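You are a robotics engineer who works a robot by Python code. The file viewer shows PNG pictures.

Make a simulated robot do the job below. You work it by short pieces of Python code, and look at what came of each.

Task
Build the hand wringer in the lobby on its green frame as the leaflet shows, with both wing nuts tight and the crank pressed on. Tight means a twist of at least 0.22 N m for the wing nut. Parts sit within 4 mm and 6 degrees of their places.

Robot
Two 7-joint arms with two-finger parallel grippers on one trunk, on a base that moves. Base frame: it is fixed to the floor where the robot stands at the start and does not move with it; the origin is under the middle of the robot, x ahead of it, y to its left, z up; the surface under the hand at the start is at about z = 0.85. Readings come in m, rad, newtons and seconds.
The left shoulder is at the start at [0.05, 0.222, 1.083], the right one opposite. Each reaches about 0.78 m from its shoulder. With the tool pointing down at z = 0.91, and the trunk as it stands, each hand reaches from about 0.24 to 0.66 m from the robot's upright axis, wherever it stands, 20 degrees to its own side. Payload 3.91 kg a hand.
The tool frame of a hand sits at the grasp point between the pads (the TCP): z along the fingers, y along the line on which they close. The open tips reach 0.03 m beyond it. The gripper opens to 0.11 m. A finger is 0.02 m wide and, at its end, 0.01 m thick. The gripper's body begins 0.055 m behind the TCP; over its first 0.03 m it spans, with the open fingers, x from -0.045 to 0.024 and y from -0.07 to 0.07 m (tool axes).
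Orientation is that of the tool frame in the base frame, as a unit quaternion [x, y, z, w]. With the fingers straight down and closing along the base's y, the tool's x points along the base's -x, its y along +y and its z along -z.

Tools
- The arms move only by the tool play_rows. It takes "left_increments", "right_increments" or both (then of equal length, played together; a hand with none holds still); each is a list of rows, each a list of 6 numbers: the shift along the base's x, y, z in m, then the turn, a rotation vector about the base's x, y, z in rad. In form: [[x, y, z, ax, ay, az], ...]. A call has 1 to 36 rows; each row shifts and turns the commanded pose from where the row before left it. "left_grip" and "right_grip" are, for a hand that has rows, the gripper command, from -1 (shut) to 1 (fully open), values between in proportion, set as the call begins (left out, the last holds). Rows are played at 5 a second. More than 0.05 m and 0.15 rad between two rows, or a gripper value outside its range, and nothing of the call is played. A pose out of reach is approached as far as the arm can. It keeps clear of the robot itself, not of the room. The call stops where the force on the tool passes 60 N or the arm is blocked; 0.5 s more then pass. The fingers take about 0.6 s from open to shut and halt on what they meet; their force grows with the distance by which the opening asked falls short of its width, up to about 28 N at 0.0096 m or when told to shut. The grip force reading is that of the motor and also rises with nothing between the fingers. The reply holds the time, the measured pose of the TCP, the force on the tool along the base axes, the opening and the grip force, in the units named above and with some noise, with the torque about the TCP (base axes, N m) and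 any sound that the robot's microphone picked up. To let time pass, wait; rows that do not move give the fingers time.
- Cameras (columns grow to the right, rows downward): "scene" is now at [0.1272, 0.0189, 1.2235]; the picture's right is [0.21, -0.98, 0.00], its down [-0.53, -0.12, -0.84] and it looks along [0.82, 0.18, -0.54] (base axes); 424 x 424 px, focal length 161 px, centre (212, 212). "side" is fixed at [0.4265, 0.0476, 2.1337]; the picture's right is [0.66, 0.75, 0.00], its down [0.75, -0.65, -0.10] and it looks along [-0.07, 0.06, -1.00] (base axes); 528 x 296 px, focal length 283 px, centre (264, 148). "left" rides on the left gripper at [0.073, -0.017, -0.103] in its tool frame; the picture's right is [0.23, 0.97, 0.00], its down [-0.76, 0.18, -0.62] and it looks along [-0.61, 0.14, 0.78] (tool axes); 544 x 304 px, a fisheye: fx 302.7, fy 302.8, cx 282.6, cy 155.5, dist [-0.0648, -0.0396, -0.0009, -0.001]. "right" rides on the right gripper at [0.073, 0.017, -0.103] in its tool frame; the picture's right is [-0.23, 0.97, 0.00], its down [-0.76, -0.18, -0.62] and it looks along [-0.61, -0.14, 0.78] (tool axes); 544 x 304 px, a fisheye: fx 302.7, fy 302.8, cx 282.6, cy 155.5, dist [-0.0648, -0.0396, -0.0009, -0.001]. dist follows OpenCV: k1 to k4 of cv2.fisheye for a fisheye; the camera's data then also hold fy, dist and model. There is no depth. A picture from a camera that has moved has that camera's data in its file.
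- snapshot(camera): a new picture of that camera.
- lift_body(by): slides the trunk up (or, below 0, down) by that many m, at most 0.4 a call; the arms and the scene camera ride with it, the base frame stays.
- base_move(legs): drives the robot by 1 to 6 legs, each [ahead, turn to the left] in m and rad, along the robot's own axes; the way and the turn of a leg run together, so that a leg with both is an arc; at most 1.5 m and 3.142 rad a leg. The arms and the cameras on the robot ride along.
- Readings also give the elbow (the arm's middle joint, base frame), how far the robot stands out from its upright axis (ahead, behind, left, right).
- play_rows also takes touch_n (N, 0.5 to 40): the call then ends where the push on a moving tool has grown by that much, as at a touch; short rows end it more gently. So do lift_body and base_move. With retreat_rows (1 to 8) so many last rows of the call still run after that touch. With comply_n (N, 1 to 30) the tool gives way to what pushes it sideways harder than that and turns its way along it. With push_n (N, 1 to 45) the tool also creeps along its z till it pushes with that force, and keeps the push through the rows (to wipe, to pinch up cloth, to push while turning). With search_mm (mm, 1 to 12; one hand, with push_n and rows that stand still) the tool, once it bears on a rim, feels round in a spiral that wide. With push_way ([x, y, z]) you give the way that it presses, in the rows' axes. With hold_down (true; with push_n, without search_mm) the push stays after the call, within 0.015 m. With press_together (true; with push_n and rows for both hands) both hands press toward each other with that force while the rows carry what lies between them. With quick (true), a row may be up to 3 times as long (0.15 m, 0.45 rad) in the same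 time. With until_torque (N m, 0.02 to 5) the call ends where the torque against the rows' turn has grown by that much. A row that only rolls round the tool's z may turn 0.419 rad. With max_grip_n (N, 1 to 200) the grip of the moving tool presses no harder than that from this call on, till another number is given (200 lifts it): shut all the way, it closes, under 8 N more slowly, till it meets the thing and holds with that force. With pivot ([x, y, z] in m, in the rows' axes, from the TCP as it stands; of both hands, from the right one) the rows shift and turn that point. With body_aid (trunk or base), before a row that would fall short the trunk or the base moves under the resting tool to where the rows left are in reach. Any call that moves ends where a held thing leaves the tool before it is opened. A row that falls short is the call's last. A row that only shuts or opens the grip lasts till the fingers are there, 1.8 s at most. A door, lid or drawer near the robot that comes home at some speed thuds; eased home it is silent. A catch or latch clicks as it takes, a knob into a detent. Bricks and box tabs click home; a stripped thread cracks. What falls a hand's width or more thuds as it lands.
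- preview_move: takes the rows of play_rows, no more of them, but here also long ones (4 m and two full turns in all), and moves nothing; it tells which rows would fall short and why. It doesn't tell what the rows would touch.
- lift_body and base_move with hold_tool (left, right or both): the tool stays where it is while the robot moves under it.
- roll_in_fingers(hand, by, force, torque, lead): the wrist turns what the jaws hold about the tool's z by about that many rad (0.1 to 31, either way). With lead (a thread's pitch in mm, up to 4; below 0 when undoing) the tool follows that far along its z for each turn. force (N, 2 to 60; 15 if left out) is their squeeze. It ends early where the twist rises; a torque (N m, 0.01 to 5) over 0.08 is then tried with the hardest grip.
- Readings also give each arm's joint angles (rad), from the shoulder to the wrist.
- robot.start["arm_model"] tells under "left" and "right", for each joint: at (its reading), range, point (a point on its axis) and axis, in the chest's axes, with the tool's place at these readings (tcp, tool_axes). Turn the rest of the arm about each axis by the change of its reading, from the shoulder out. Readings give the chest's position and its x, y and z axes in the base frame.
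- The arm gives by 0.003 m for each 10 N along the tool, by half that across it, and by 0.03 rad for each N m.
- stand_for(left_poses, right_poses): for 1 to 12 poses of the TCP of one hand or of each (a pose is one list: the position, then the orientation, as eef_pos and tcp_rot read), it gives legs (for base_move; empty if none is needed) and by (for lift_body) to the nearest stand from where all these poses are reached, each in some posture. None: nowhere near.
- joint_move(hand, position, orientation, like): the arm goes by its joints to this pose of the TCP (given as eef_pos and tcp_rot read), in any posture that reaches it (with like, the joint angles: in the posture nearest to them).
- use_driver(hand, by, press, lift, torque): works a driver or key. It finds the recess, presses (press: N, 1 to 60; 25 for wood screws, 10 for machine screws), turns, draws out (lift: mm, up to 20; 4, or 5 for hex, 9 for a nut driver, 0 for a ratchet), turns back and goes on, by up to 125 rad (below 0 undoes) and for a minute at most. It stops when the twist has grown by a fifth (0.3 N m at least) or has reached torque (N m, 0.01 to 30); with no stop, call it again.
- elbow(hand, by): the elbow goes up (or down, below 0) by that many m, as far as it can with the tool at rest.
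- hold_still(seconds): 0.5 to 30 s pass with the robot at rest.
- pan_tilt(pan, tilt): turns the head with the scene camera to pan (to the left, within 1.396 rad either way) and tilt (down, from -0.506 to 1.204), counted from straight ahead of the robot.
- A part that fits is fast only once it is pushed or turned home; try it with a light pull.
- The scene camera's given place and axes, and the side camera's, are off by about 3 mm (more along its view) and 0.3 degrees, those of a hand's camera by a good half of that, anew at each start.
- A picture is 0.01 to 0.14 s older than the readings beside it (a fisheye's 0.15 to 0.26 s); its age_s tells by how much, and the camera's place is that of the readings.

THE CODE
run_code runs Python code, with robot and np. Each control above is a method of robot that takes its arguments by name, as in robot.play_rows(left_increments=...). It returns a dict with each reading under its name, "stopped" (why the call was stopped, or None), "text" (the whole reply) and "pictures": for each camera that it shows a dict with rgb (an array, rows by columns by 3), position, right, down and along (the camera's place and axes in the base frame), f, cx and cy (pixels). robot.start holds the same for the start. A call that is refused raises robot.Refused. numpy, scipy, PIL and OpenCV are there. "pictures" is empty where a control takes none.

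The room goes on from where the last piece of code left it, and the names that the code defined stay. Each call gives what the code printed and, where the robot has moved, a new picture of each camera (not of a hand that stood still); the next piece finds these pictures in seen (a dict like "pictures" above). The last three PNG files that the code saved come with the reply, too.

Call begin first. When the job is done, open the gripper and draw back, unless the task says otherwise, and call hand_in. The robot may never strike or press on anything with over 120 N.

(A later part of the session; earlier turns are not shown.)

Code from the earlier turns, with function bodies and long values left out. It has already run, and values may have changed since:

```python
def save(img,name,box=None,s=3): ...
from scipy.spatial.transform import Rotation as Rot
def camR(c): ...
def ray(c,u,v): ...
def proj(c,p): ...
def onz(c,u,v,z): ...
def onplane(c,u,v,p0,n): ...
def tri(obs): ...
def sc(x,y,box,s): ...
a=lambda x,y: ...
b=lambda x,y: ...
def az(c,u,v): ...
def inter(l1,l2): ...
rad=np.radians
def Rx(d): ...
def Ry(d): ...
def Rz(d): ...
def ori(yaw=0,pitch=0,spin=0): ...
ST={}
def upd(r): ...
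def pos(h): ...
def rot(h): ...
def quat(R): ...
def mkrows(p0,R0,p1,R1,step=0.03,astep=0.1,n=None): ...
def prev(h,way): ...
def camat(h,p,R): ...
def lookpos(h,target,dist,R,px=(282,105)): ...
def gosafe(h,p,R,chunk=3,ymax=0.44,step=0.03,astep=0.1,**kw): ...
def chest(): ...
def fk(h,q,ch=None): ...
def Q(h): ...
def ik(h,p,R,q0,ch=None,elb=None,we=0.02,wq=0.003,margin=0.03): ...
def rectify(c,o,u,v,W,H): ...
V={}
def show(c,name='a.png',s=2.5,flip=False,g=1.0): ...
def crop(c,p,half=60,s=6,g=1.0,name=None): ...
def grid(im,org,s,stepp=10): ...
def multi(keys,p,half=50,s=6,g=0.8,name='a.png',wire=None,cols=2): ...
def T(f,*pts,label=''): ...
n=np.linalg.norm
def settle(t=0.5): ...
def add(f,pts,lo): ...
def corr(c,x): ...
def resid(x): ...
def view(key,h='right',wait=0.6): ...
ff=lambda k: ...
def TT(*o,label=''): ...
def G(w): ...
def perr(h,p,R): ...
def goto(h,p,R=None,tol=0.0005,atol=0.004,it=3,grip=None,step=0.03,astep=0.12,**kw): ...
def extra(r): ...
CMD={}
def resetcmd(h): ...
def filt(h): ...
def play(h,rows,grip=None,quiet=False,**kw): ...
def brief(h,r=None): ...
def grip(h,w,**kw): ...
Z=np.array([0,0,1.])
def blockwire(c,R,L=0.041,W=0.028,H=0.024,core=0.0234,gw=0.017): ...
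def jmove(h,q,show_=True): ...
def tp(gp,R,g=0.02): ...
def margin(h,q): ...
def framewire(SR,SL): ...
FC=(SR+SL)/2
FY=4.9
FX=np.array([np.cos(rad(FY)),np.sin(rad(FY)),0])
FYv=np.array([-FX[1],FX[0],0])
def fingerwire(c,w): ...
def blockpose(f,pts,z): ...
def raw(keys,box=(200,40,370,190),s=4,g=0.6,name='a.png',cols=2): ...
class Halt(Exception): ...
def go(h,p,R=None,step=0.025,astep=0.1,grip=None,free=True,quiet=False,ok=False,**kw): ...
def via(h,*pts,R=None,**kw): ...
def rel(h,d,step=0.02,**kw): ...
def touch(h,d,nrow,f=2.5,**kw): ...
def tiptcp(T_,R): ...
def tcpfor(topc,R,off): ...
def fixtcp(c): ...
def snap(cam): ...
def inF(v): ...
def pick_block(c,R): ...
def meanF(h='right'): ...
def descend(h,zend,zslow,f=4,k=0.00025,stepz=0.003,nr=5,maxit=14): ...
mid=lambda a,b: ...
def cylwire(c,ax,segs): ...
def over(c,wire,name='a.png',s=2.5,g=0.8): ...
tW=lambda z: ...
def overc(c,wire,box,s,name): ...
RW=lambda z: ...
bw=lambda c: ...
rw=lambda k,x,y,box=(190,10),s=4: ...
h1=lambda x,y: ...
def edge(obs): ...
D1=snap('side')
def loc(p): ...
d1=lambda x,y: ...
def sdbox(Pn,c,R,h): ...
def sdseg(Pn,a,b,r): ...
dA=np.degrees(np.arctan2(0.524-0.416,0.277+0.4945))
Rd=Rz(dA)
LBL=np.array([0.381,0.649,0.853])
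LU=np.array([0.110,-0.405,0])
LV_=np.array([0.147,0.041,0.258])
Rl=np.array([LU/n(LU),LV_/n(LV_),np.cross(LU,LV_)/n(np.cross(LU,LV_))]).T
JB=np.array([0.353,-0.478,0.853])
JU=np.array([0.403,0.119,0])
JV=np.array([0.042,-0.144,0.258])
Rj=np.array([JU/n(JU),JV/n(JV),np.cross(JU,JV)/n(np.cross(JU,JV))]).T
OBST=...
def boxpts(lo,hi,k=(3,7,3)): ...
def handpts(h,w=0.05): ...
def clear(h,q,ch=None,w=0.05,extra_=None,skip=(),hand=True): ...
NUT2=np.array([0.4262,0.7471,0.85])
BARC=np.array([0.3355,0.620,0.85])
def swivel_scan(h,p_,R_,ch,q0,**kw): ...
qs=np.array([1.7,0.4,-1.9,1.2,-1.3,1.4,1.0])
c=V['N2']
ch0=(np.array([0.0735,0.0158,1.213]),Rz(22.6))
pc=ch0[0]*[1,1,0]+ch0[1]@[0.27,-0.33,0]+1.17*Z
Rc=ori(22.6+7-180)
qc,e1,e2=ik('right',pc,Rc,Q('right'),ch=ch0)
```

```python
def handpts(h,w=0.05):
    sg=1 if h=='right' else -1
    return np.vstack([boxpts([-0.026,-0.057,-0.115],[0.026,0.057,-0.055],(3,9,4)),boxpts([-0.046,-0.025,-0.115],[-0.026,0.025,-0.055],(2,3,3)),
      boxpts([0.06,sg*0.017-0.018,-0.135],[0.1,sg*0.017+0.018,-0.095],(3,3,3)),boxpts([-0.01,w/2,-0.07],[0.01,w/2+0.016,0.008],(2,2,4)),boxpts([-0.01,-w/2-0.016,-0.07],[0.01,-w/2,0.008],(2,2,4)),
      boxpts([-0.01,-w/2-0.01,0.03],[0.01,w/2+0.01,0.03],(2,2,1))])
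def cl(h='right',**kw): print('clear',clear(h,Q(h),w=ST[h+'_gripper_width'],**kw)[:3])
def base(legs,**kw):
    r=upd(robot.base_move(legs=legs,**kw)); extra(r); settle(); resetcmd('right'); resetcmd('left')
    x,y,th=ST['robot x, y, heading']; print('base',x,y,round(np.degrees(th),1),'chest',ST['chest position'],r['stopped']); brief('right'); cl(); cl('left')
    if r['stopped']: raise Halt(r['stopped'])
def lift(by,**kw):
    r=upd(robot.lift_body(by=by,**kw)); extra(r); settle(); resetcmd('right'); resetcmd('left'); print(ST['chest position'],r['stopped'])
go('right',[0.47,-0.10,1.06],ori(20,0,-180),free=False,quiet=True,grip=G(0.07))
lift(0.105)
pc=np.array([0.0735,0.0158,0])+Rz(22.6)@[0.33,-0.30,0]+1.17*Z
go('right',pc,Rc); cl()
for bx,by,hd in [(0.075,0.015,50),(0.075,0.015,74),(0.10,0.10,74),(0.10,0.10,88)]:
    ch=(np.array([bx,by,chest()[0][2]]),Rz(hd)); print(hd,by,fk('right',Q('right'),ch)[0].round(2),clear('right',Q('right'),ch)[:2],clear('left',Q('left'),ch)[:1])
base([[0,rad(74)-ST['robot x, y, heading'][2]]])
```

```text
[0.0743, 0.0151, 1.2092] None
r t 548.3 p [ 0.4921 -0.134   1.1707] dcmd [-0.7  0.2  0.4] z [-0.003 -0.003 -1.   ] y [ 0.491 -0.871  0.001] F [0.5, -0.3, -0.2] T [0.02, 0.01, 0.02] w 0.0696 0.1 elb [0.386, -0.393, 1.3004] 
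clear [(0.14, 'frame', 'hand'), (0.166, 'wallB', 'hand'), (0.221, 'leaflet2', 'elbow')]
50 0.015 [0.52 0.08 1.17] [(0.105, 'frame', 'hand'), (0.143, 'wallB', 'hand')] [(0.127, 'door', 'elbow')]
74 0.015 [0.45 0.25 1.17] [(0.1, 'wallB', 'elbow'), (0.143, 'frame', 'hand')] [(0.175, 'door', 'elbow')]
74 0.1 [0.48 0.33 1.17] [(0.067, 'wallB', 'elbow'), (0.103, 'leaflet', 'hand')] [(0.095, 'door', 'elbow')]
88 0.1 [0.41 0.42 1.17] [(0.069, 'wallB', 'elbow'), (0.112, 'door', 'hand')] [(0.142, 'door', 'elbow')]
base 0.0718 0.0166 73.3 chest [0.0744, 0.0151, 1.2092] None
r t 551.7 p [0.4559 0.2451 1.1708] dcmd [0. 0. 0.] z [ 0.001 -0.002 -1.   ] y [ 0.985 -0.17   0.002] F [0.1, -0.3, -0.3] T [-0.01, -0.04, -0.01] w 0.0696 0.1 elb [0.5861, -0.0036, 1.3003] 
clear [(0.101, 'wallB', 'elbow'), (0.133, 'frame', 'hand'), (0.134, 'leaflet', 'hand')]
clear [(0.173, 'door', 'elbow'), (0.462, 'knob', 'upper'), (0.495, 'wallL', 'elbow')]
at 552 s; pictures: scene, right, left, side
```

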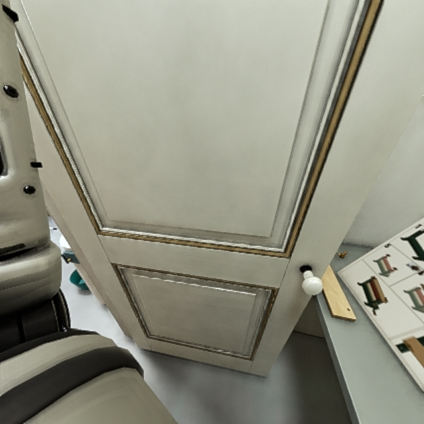

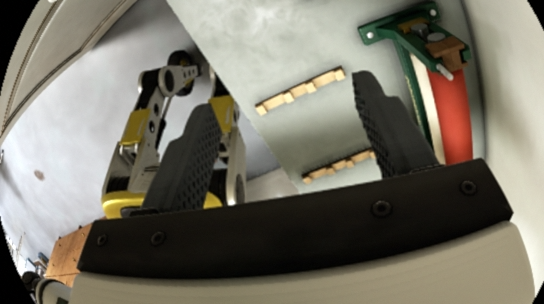

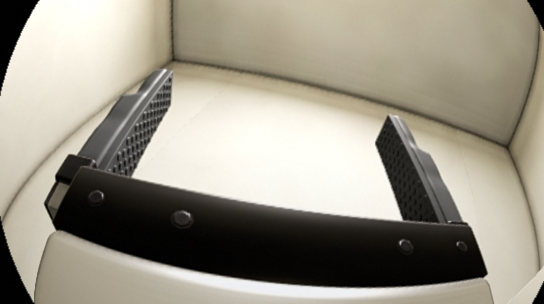

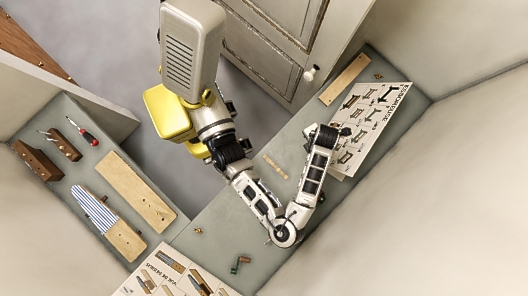

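```python
upd(robot.pan_tilt(pan=-0.65,tilt=0.7))
base([[0.088,0]]); base([[0,rad(88)-ST['robot x, y, heading'][2]]])
BY=5.4; Rbar=ori(90+BY-180)
def simpath(h,way,q=None,w=None,skip=('table',),elb=None,extra_=None):
    q=Q(h) if q is None else q; p0,R0=CMD[h][0],CMD[h][1]; w=ST[h+'_gripper_width'] if w is None else w
    for p1,R1 in way:
        worst=(9,); 
        rows=mkrows(p0,R0,p1,R1,0.03,0.15)
        for x in rows:
            p0=p0+x[:3]; R0=Rot.from_rotvec(x[3:]).as_matrix()@R0
            q,e1,e2=ik(h,p0,R0,q); c_=clear(h,q,w=w,skip=skip,extra_=extra_)
            if c_[0][0]<worst[0]: worst=c_[0]
        print(np.round(p1,3),'err',round(e1,4),'elb',fk(h,q)[2][3].round(2),'lim',margin(h,q).argmin()+1,margin(h,q).min().round(2),'worst',worst,'end',c_[:3])
    return q
way=[(np.array([0.41,0.56,1.12]),Rbar),(np.array([0.375,0.63,1.05]),Rbar),(BARC+0.11*Z,Rbar),(BARC+0.034*Z,Rbar)]
simpath('right',way); prev('right',way)
save(snap('side'),'a.png',(130,10,440,270),4)
```

```text
base 0.1031 0.1007 73.3 chest [0.0996, 0.0984, 1.2097] None
r t 555.7 p [0.4813 0.3285 1.1701] dcmd [0. 0. 0.] z [ 0.001 -0.002 -1.   ] y [ 0.985 -0.17   0.002] F [-0.4, -0.8, 0.6] T [0.06, 0.0, 0.01] w 0.0696 0.0 elb [0.6105, 0.0779, 1.3007] 
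clear [(0.069, 'wallB', 'elbow'), (0.095, 'leaflet', 'hand'), (0.166, 'frame', 'hand')]
clear [(0.094, 'door', 'elbow'), (0.397, 'knob', 'upper'), (0.414, 'wallL', 'elbow')]
base 0.1002 0.0995 88.1 chest [0.0997, 0.0984, 1.2097] None
r t 557.6 p [0.4097 0.417  1.1717] dcmd [0. 0. 0.] z [ 0.003 -0.003 -1.   ] y [0.997 0.083 0.003] F [-0.2, -0.3, -0.6] T [0.01, 0.0, -0.02] w 0.0696 0.0 elb [0.5974, 0.2099, 1.3008] 
clear [(0.069, 'wallB', 'elbow'), (0.112, 'door', 'hand'), (0.133, 'leaflet', 'hand')]
clear [(0.144, 'door', 'elbow'), (0.442, 'knob', 'upper'), (0.466, 'wallL', 'elbow')]
[0.41 0.56 1.12] err 0.0 elb [0.55 0.31 1.32] lim 3 0.44 worst (0.074, 'wallB', 'elbow') end [(0.074, 'leaflet', 'hand'), (0.079, 'door', 'hand'), (0.113, 'wallB', 'elbow')]
[0.375 0.63  1.05 ] err 0.0 elb [0.49 0.37 1.29] lim 3 0.45 worst (0.052, 'leaflet', 'hand') end [(0.052, 'leaflet', 'hand'), (0.06, 'door', 'hand'), (0.101, 'wallL', 'hand')]
[0.336 0.62  0.96 ] err 0.0 elb [0.48 0.39 1.26] lim 3 0.4 worst (0.027, 'door', 'hand') end [(0.027, 'door', 'hand'), (0.041, 'leaflet', 'hand'), (0.045, 'knob', 'hand')]
[0.336 0.62  0.884] err 0.0 elb [0.46 0.4  1.22] lim 3 0.38 worst (0.003, 'leaflet', 'hand') end [(0.003, 'leaflet', 'hand'), (0.027, 'door', 'hand'), (0.039, 'knob', 'hand')]
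6 rows: every row is in reach
at 558 s; pictures: scene, right, left, side, a.png
```

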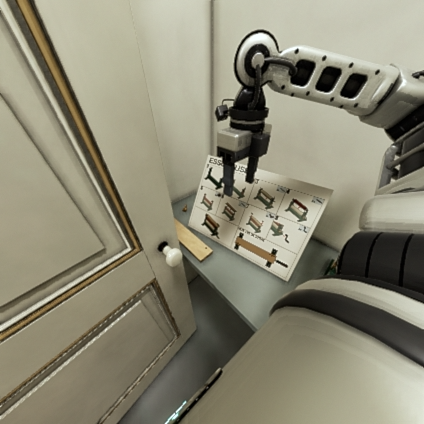

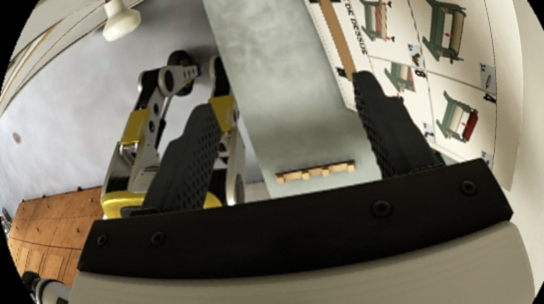

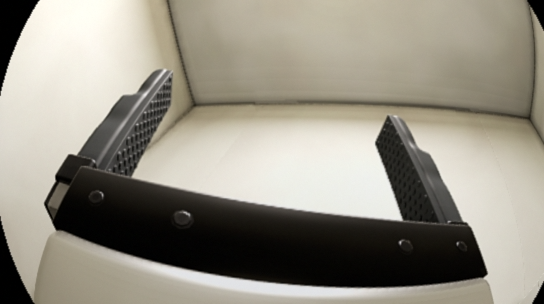

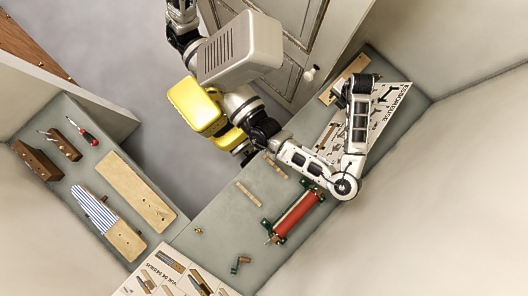

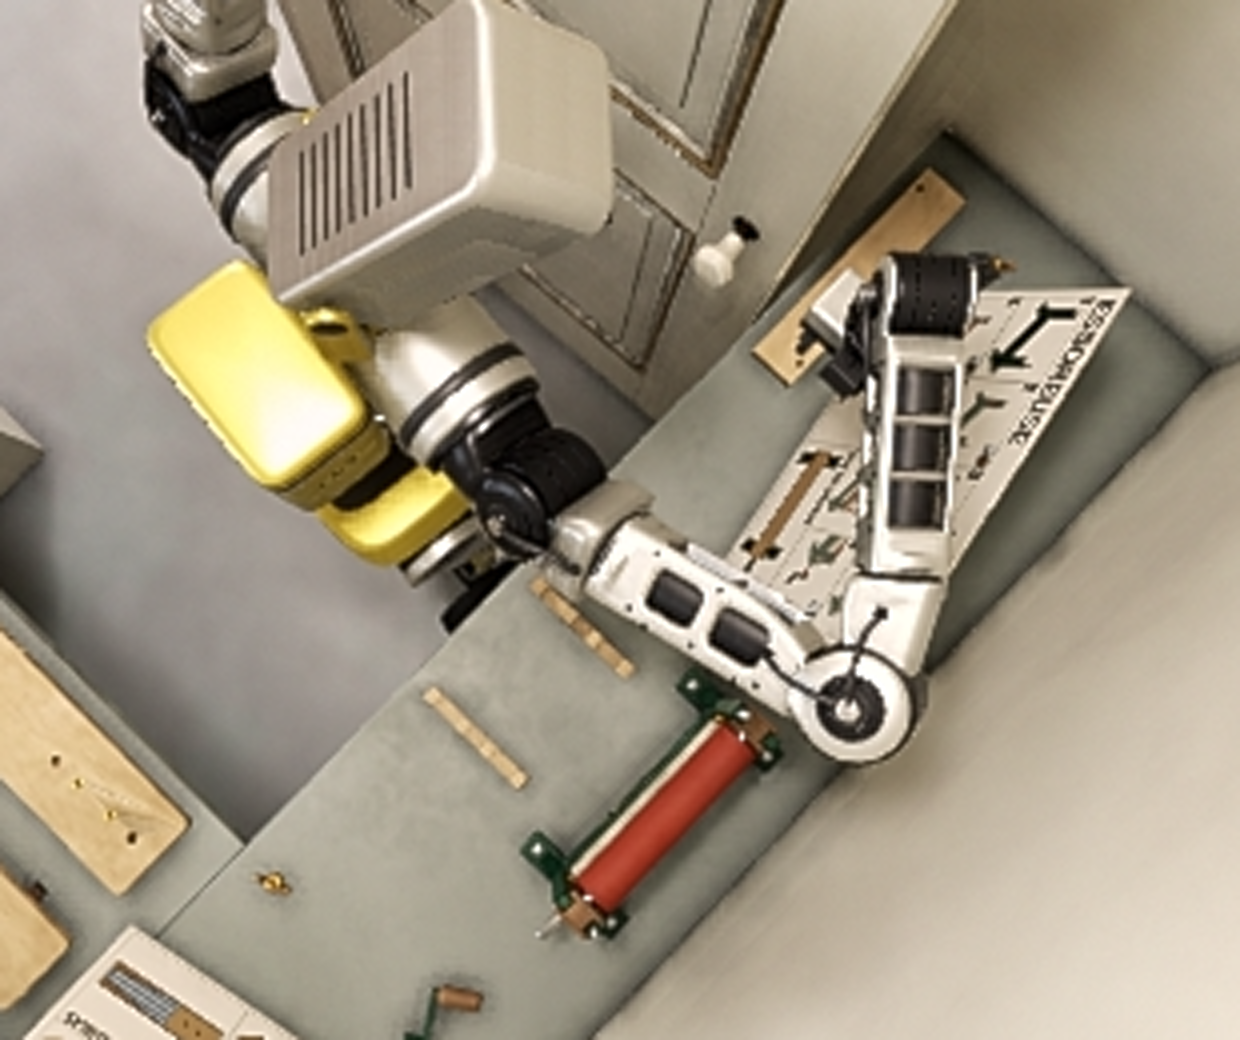

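```python
way=[(np.array([0.40,0.50,1.06]),ori(95.4,25,-180)),(np.array([0.385,0.62,1.05]),ori(95.4,35,-180)),(np.array([0.38,0.70,1.03]),ori(90,35,-180))]
simpath('right',way); prev('right',way)
for i,(p_,R_) in enumerate(way):
    go('right',p_,R_,step=0.02); cl(); view('K%d'%i)
show(V['K0'],'a.png',g=.8);show(V['K1'],'b.png',g=.8);show(V['K2'],'c.png',g=.8)
```

```text
[0.4  0.5  1.06] err 0.0 elb [0.61 0.21 1.26] lim 4 0.28 worst (0.06, 'wallB', 'elbow') end [(0.06, 'wallB', 'elbow'), (0.066, 'leaflet', 'hand'), (0.072, 'door', 'hand')]
[0.385 0.62  1.05 ] err 0.0 elb [0.57 0.29 1.28] lim 3 0.37 worst (0.046, 'leaflet', 'hand') end [(0.046, 'leaflet', 'hand'), (0.06, 'door', 'hand'), (0.091, 'wallB', 'elbow')]
[0.38 0.7  1.03] err 0.0 elb [0.52 0.35 1.27] lim 3 0.41 worst (0.036, 'leaflet', 'hand') end [(0.043, 'leaflet', 'hand'), (0.056, 'door', 'wrist'), (0.103, 'wallL', 'hand')]
5 rows: every row is in reach
r t 559.9 p [0.3991 0.4998 1.0577] dcmd [-0.5 -0.1 -1.2] z [-0.043  0.418 -0.907] y [ 0.995  0.101 -0.001] F [0.6, -0.7, -0.4] T [-0.01, 0.01, 0.02] w 0.0696 0.1 elb [0.6073, 0.2151, 1.2549] 
clear [(0.059, 'wallB', 'elbow'), (0.065, 'leaflet', 'hand'), (0.073, 'door', 'hand')]
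r t 563.0 p [0.3852 0.6214 1.0509] dcmd [0.1 0.9 0.6] z [-0.052  0.571 -0.819] y [0.996 0.093 0.001] F [0.6, 0.0, 0.5] T [0.02, 0.02, 0.02] w 0.0696 0.0 elb [0.5718, 0.2948, 1.2756] 
clear [(0.046, 'leaflet', 'hand'), (0.06, 'door', 'hand'), (0.09, 'wallB', 'elbow')]
r t 565.6 p [0.3795 0.7006 1.0303] dcmd [-0.4  0.5  0.2] z [ 0.002  0.572 -0.82 ] y [1.    0.001 0.003] F [-0.9, -0.5, 0.8] T [0.01, 0.0, 0.0] w 0.0696 0.0 elb [0.5213, 0.3546, 1.2664] 
clear [(0.044, 'leaflet', 'hand'), (0.056, 'door', 'wrist'), (0.102, 'wallL', 'hand')]
at 566 s; pictures: scene, right, side, a.png, b.png, c.png
```

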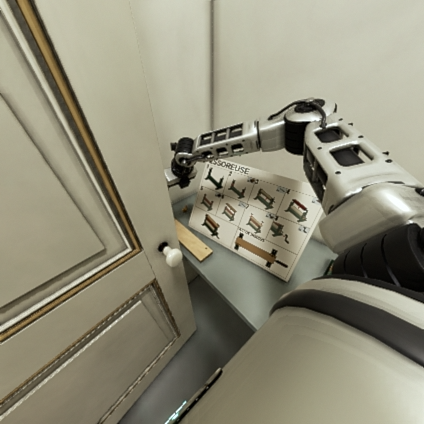

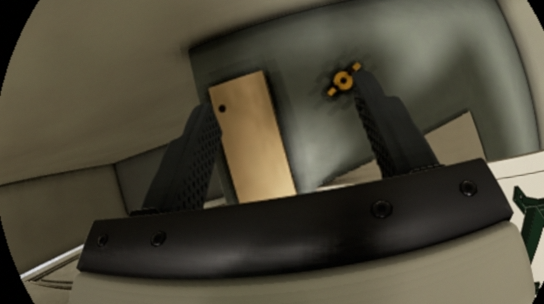

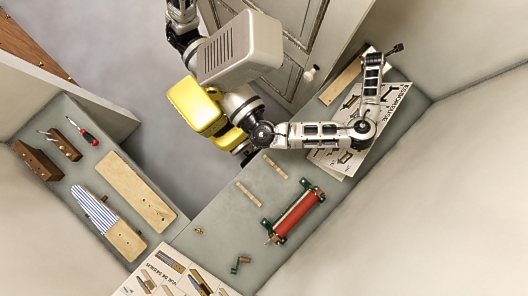

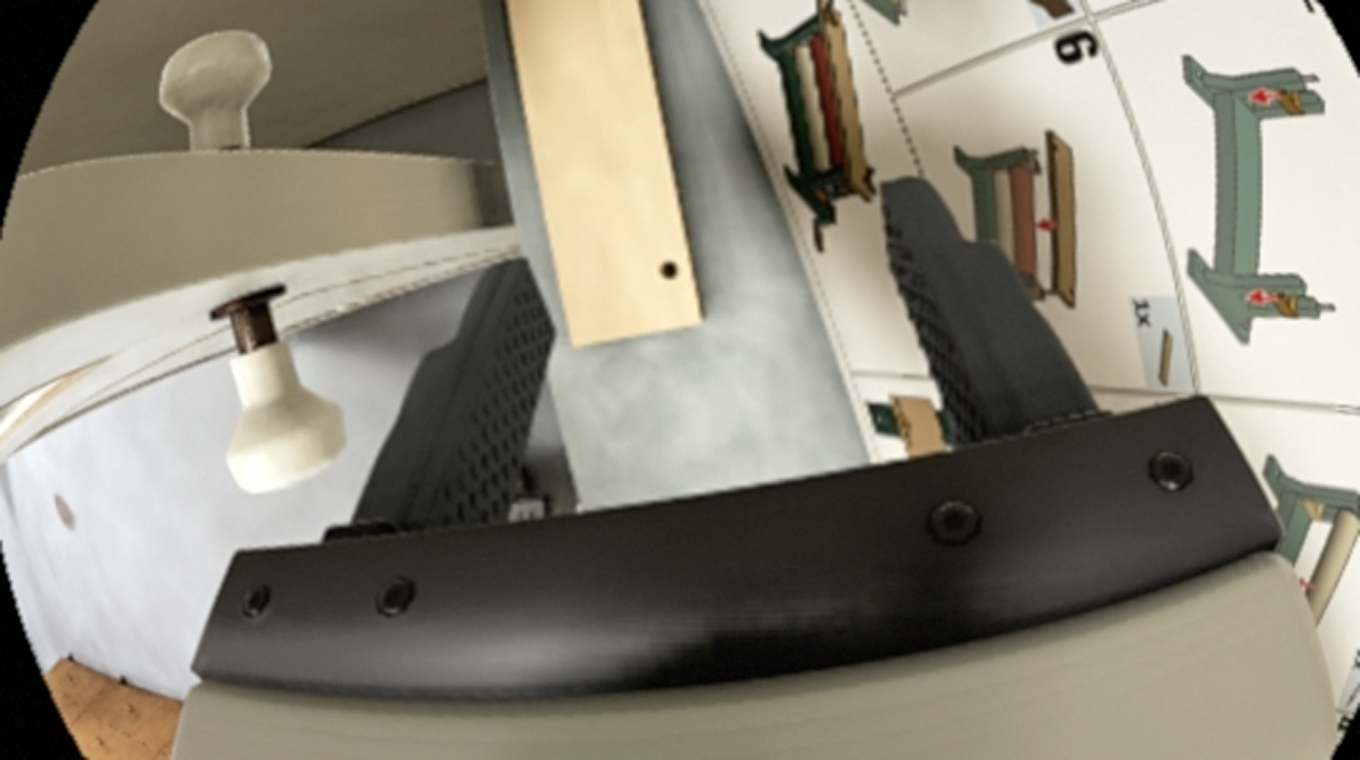

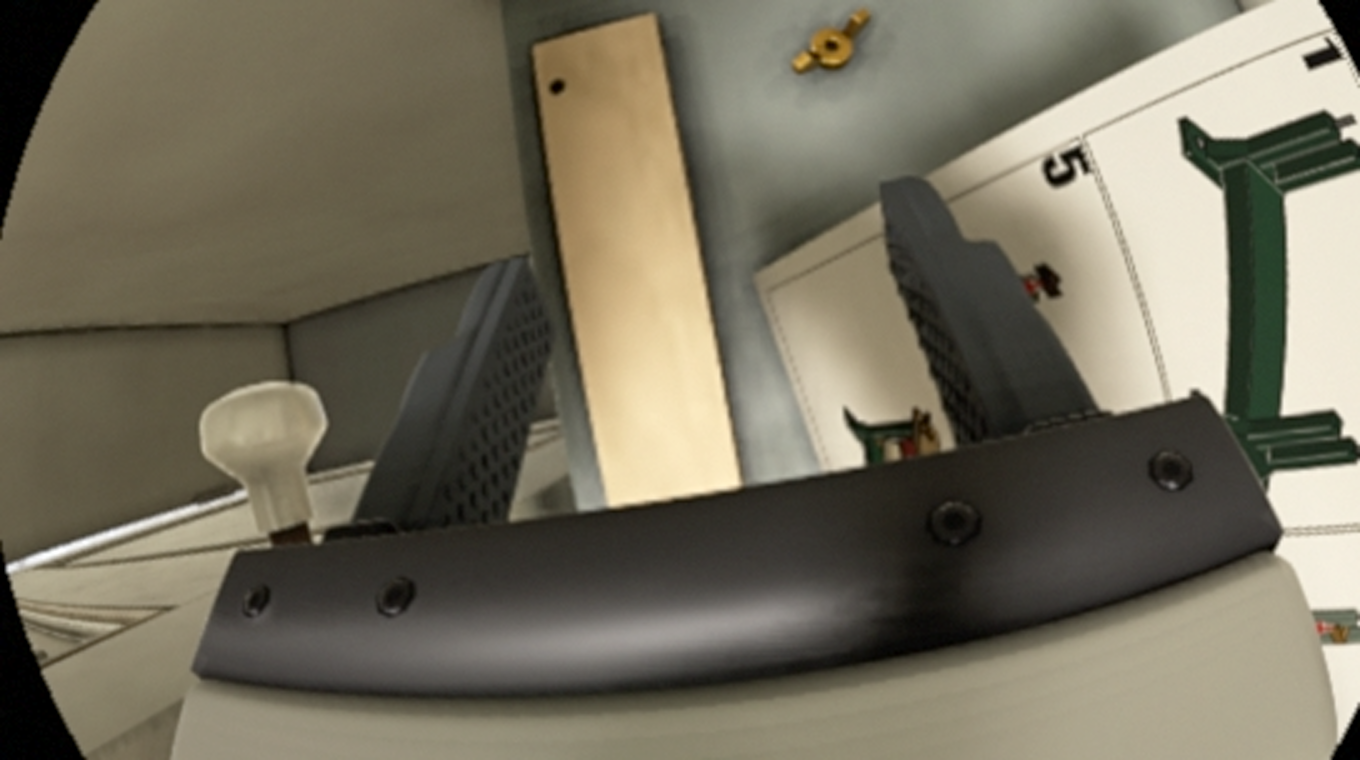

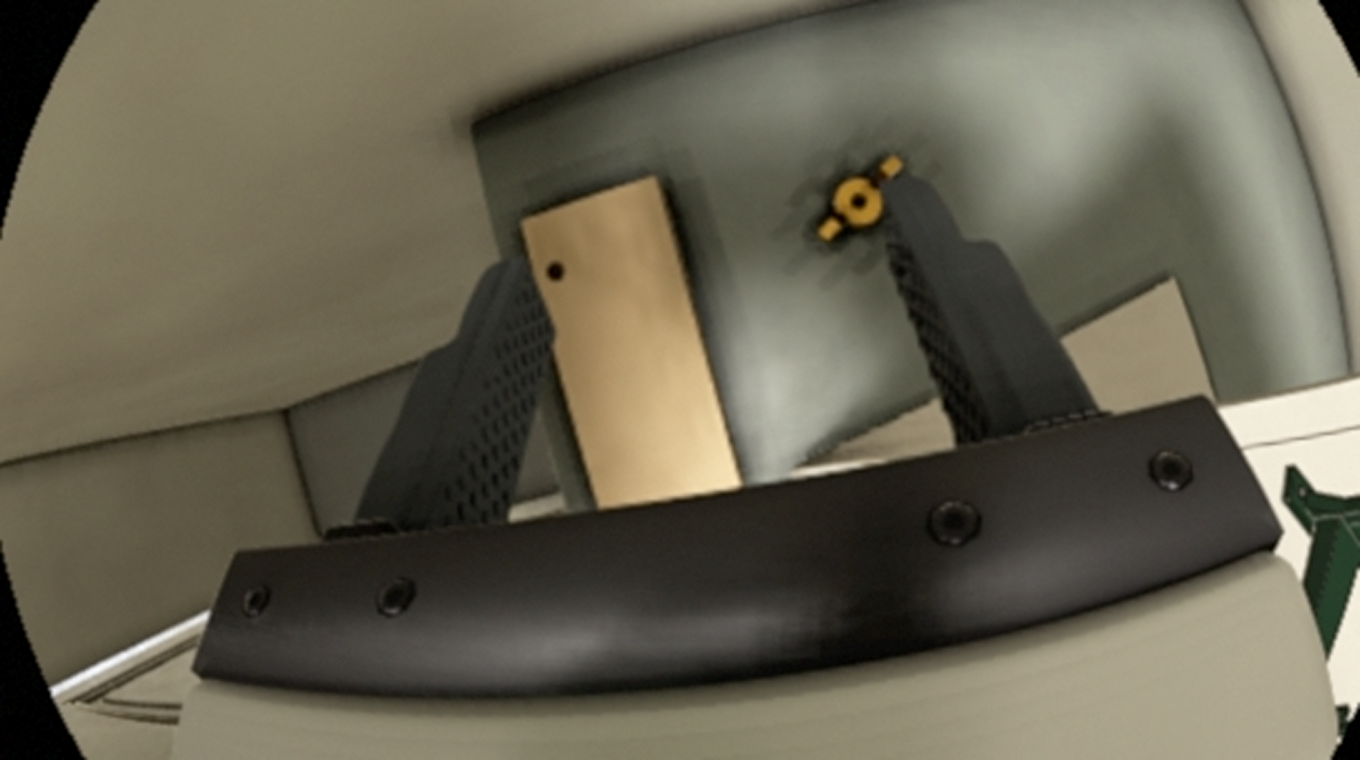

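```python
fa=multi(['K0'],[0.35,0.49,0.866],half=45,s=8,g=1,cols=1,name='a.png')
fb=multi(['K1','K2'],[0.32,0.75,0.866],half=45,s=7,g=0.8,name='b.png')
fc=multi(['K1','K2'],NUT2+0.01*Z,half=35,s=8,g=0.7,name='c.png')
print('door back',edge([ff('K0')(220,148),ff('N3')(350,110),ff('N2')(470,150)]),'front',edge([ff('K0')(200,282),ff('N3')(300,115),ff('N2')(430,135),h1(400,250)]))
print('back knob',tri([ff('K0')(216,75),ff('K1')(263,425)]))
print('leaflet BL',onz(*ff('K1')(753,274),0.853),onz(*ff('K0')(700,5),0.853),onz(*ff('K0')(850,372),0.853))
print('leaflet edge',onplane(*ff('K1')(1250,5),LBL,Rl[:,2]),onplane(*ff('K1')(930,175),LBL,Rl[:,2]),onplane(*ff('K2')(1350,378),LBL,Rl[:,2]))
print('wall',onz(*ff('K2')(472,125),0.85),onz(*ff('K2')(780,12),0.85))
```

```text
door back (array([0.2691, 0.5629]), [-0.0006, 0.002, -0.0015]) front (array([0.2775, 0.5263]), [-0.0008, 0.0013, -0.0005, -0.0005])
back knob (array([0.2093, 0.6118, 0.9647]), [[-0.4, 0.1], [0.4, -0.1]])
leaflet BL [0.3813 0.6506 0.853 ] [0.3891 0.6159 0.853 ] [0.4372 0.445  0.853 ]
leaflet edge [0.5021 0.6832 1.0657] [0.4423 0.666  0.9606] [0.4953 0.6782 1.0525]
wall [0.2711 0.8226 0.85  ] [0.4149 0.8395 0.85  ]
at 566 s; pictures: a.png, b.png, c.png
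```

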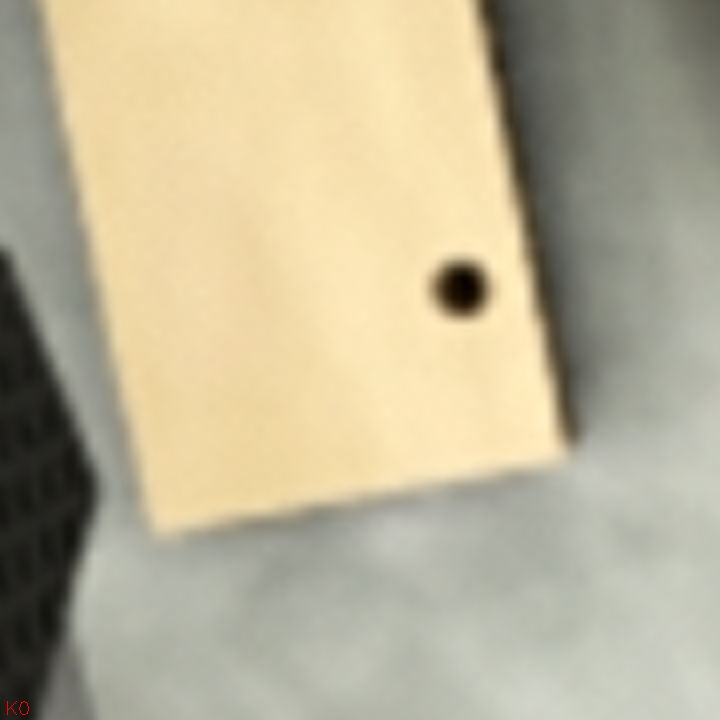

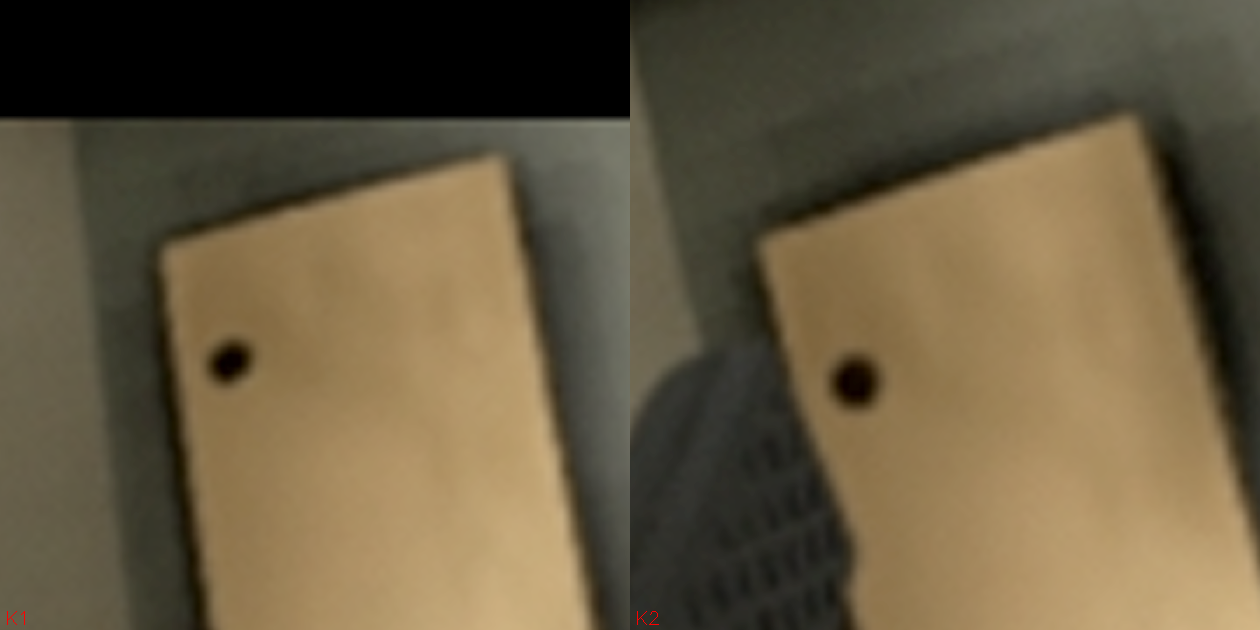

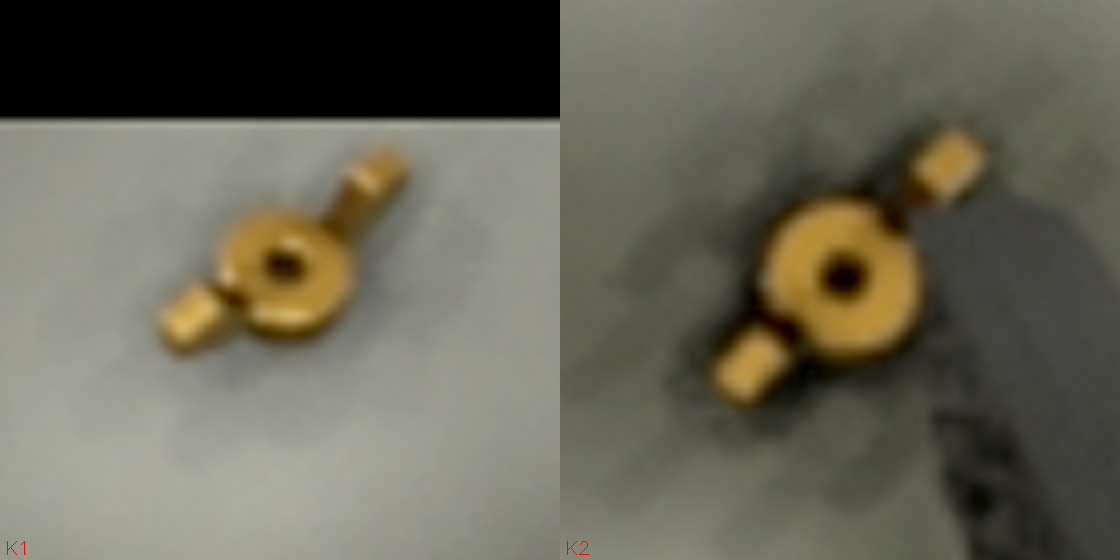

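```python
T(fb,(230,361),(856,382),label='far hole'); T(fb,(160,246),(758,240),label='far L'); T(fb,(503,152),(1135,112),label='far R')
print(tri([fa(461,289),ff('N1')(574,165),ff('N2')(743,454)]))
for zb in (0.865,0.867):
    hn=onz(*fa(461,289),zb); hf=onz(*fb(856,382),zb); hf1=onz(*fb(230,361),zb)
    c1_,c2_,c3_,c4_=onz(*fa(155,539),zb),onz(*fa(570,459),zb),onz(*fb(758,240),zb),onz(*fb(1135,112),zb)
    d=(c3_+c4_-c1_-c2_)/2
    print(zb,hn,hf,hf1,n(hn-hf),'W',n(c1_-c2_),n(c3_-c4_),'L',n(d),'yaw',np.degrees(np.arctan2(-d[0],d[1])),'c',(hn+hf)/2,(c1_+c2_+c3_+c4_)/4,'hole d',n(onz(*fa(430,289),zb)-onz(*fa(492,289),zb)))
T(fc,(284,266),(844,277),label='nut hole'); T(fc,(188,322),(745,372),label='wing1'); T(fc,(378,172),(950,162),label='wing2')
print('hub d',n(onz(*fc(762,277),0.861)-onz(*fc(924,277),0.861)),'wing w',n(onz(*fc(712,372),0.872)-onz(*fc(745,408),0.872)))
# nut 1 from earlier close views
fd=multi(['p1','b1a','t6','t0'],[0.4168,-0.328,0.86],half=36,s=8,g=0.7,name='a.png')
```

```text
far hole [0.3058 0.7438 0.8699] [[0.1, -0.0], [-0.1, 0.0]]
far L [0.2949 0.7674 0.8707] [[0.2, -0.0], [-0.2, 0.0]]
far R [0.3524 0.7717 0.8723] [[-0.1, 0.0], [0.1, -0.0]]
(array([0.3648, 0.4987, 0.8671]), [[0.4, -0.1], [-1.1, -0.1], [0.9, 0.6]])
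0.865 [0.364  0.4985 0.865 ] [0.3044 0.7445 0.865 ] [0.3041 0.7458 0.865 ] 0.2531755370097409 W 0.05838999210203078 0.05822585338300159 L 0.3002219962375366 yaw 4.693178055520818 c [0.3342 0.6215 0.865 ] [0.3344 0.6215 0.865 ] hole d 0.008247096370603443
0.867 [0.3643 0.4986 0.867 ] [0.305  0.7442 0.867 ] [0.3047 0.745  0.867 ] 0.2526649312654454 W 0.05801866485129943 0.057819209934595314 L 0.29941519282349754 yaw 4.68920617310303 c [0.3347 0.6214 0.867 ] [0.3349 0.6214 0.867 ] hole d 0.008194649512647718
nut hole [0.4264 0.7473 0.8651] [[-0.2, 0.0], [0.2, -0.1]]
wing1 [0.412  0.7371 0.8725] [[-0.3, 0.1], [0.3, -0.1]]
wing2 [0.4408 0.7574 0.8739] [[-0.0, 0.0], [-0.0, 0.0]]
hub d 0.019897733693001823 wing w 0.005662975246086136
at 566 s; pictures: a.png
```

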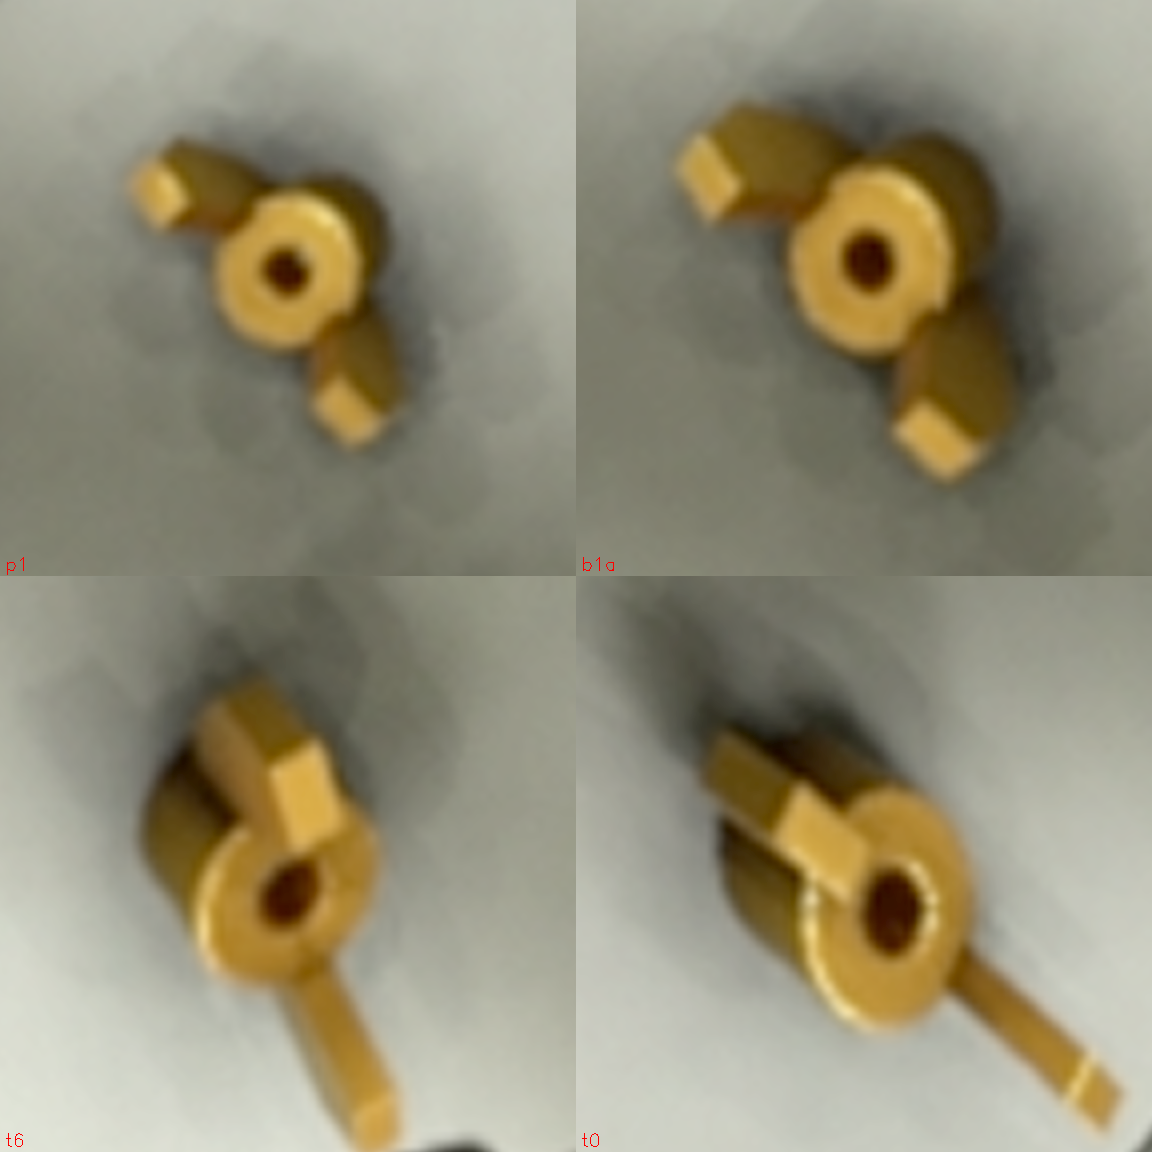

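```python
BARC=np.array([0.3345,0.6214,0.85]); BY=4.7; Rbar=ori(90+BY-180)
way=[(np.array([0.37,0.64,1.03]),Rbar),(np.array([0.345,0.625,0.97]),Rbar),(BARC+0.06*Z,Rbar)]
simpath('right',way)
for p_,R_ in way: go('right',p_,R_,step=0.015,grip=G(0.067)); cl()
view('bg')
def barwire(c,R):  # c: top centre, R: x across (rear), y along (left)
    t=np.array([[0.029,0.15,0],[-0.029,0.15,0],[-0.029,-0.15,0],[0.029,-0.15,0],[0.029,0.15,0]])
    cir=lambda x,y:np.array([[x+0.004*np.cos(a),y+0.004*np.sin(a),0] for a in np.linspace(0,2*np.pi,13)])
    return [s@R.T+c for s in (t,cir(0.0195,-0.125),cir(-0.0195,0.125))]
over(V['bg'],barwire(BARC+0.016*Z,Rz(BY)))
```

```text
[0.37 0.64 1.03] err 0.0 elb [0.49 0.38 1.27] lim 3 0.54 worst (0.036, 'leaflet', 'hand') end [(0.044, 'leaflet', 'hand'), (0.063, 'door', 'hand'), (0.091, 'wallL', 'hand')]
[0.345 0.625 0.97 ] err 0.0 elb [0.48 0.39 1.25] lim 3 0.51 worst (0.036, 'door', 'hand') end [(0.036, 'door', 'hand'), (0.037, 'leaflet', 'hand'), (0.055, 'knob', 'hand')]
[0.334 0.621 0.91 ] err 0.0 elb [0.47 0.4  1.22] lim 3 0.49 worst (0.016, 'leaflet', 'hand') end [(0.016, 'leaflet', 'hand'), (0.028, 'door', 'hand'), (0.037, 'knob', 'hand')]
r t 568.6 p [0.3708 0.6398 1.0295] dcmd [ 0.6 -0.2 -0.4] z [-0.     0.006 -1.   ] y [0.997 0.078 0.   ] F [-0.5, -0.6, 0.4] T [-0.03, -0.03, 0.0] w 0.0664 0.0 elb [0.4886, 0.3775, 1.2694] 
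clear [(0.043, 'leaflet', 'hand'), (0.063, 'door', 'hand'), (0.092, 'wallL', 'hand')]
r t 570.5 p [0.3463 0.6253 0.9704] dcmd [1.  0.2 0.3] z [-0.     0.006 -1.   ] y [0.997 0.078 0.   ] F [0.3, -0.2, 0.4] T [0.0, -0.02, -0.01] w 0.0664 0.1 elb [0.4847, 0.3887, 1.2454] 
clear [(0.036, 'leaflet', 'hand'), (0.037, 'door', 'hand'), (0.059, 'knob', 'hand')]
r t 572.4 p [0.3344 0.6223 0.9095] dcmd [-0.1  0.7 -0.4] z [-0.     0.006 -1.   ] y [0.997 0.078 0.   ] F [-0.2, 0.1, 0.5] T [0.02, 0.02, -0.02] w 0.0664 0.0 elb [0.4702, 0.3966, 1.222] 
clear [(0.016, 'leaflet', 'hand'), (0.029, 'table', 'hand'), (0.03, 'door', 'hand')]
at 573 s; pictures: scene, right, side, a.png
```

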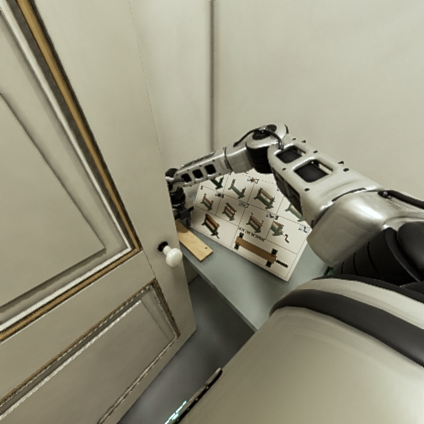

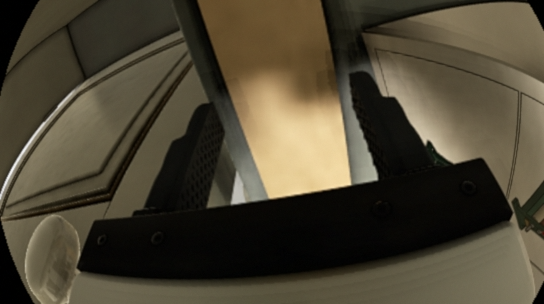

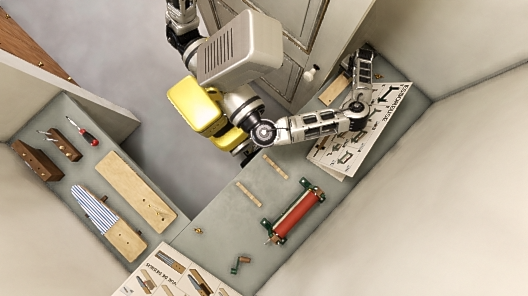

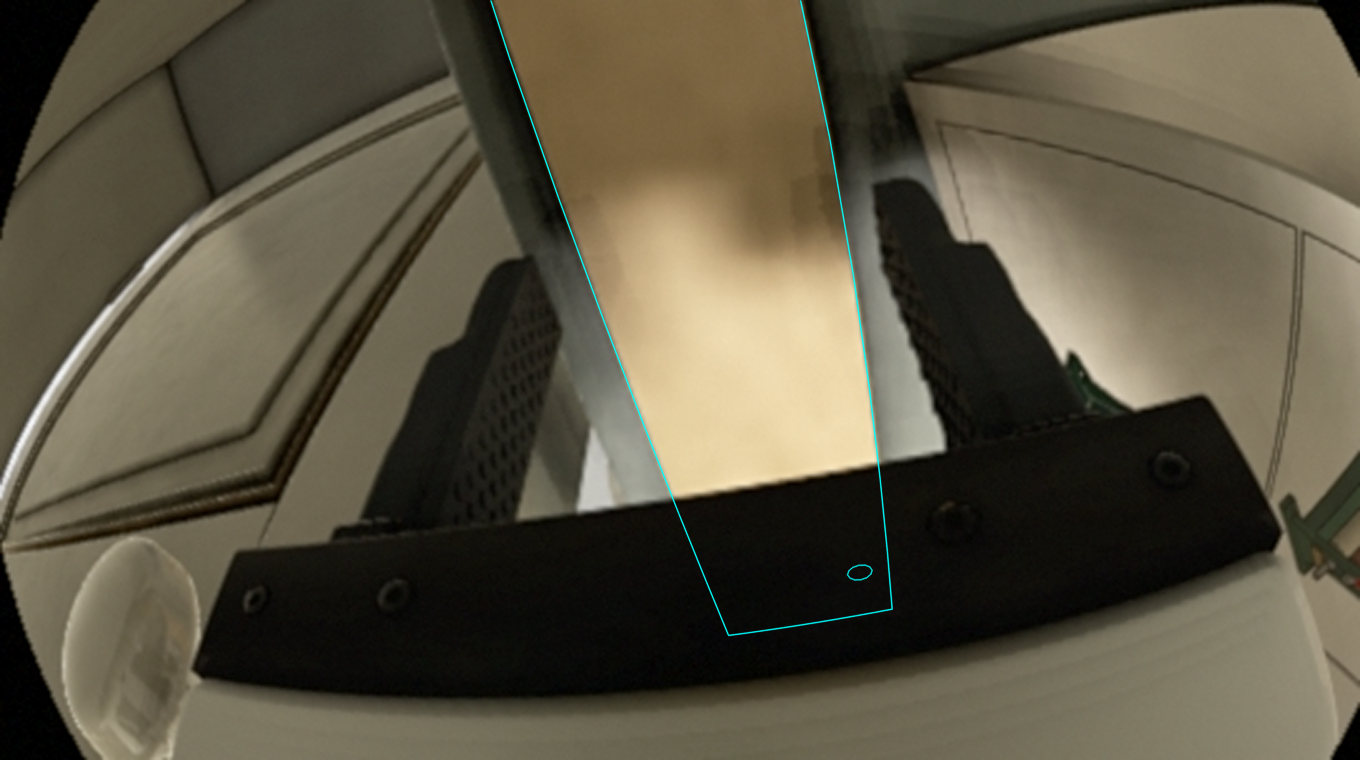

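```python
go('right',BARC+0.038*Z,Rbar,step=0.004,touch_n=2.5); view('bg1')
touch('right',[0,0,-0.0015],10,f=2)
rel('right',[0,0,0.001]); grip('right',0); view('bg2')
ps=[pos('right').copy(),CMD['right'][0].copy(),V['bg2']['tcp']]; print(ps)
rel('right',[0,0,0.012],step=0.003); view('bg3',wait=2); brief('right')
over(V['bg2'],barwire(BARC+0.016*Z,Rz(BY)),'a.png'); show(V['bg3'],'b.png',g=0.8)
save(snap('scene'),'c.png',(150,170,270,290),7)
```

```text
r t 575.2 p [0.3333 0.6211 0.8869] dcmd [-1.  -0.2 -0.9] z [-0.     0.006 -1.   ] y [0.997 0.078 0.   ] F [-1.1, 0.3, 0.5] T [0.01, -0.04, 0.01] w 0.0664 0.1 elb [0.4673, 0.4005, 1.2095] 
  >> stopped in row 7 (right hand): the force on the tool changed by as much as was asked; the commanded pose now lies on the row's line, as far along as the tool got
r t 578.3 p [0.3346 0.6218 0.8797] dcmd [ 1.4 -0.8 -0.5] z [-0.     0.006 -1.   ] y [0.997 0.078 0.   ] F [0.7, 0.1, -0.7] T [0.02, 0.02, -0.04] w 0.0664 0.0 elb [0.4671, 0.4054, 1.2058] 
r t 579.2 p [0.3348 0.6217 0.8808] dcmd [ 0.8 -0.4 -0.2] z [-0.     0.006 -1.   ] y [0.997 0.078 0.   ] F [0.2, 0.6, -1.1] T [0.0, 0.02, -0.02] w 0.0664 0.1 elb [0.4648, 0.4009, 1.2059] 
  >> left_mean force: [-0.04, -0.12, -0.34] | right_mean force: [0.34, -0.12, 0.1]
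r t 580.7 p [0.3348 0.6222 0.881 ] dcmd [0.8 0.  0. ] z [ 0.  0. -1.] y [0.996 0.088 0.   ] F [-0.7, -0.6, 0.5] T [0.07, 0.0, 0.0] w 0.0575 28.1 elb [0.4675, 0.4031, 1.2049] 
[array([0.3348, 0.6222, 0.881 ]), array([0.334 , 0.6221, 0.881 ]), array([0.3342, 0.6221, 0.881 ])]
r t 583.2 p [0.3351 0.6225 0.8902] dcmd [ 0.7  0.2 -1.9] z [-0.001 -0.001 -1.   ] y [ 0.996  0.088 -0.001] F [0.1, -0.5, -0.7] T [0.0, -0.02, 0.0] w 0.0575 27.7 elb [0.4687, 0.4041, 1.2069] 
r t 585.2 p [0.335  0.6225 0.8901] dcmd [ 0.6  0.2 -2. ] z [-0.001 -0.001 -1.   ] y [ 0.996  0.088 -0.001] F [0.2, 0.1, -2.4] T [0.0, -0.01, 0.02] w 0.0575 28.0 elb [0.4687, 0.4041, 1.2069]
at 585 s; pictures: scene, right, side, a.png, b.png, c.png
```

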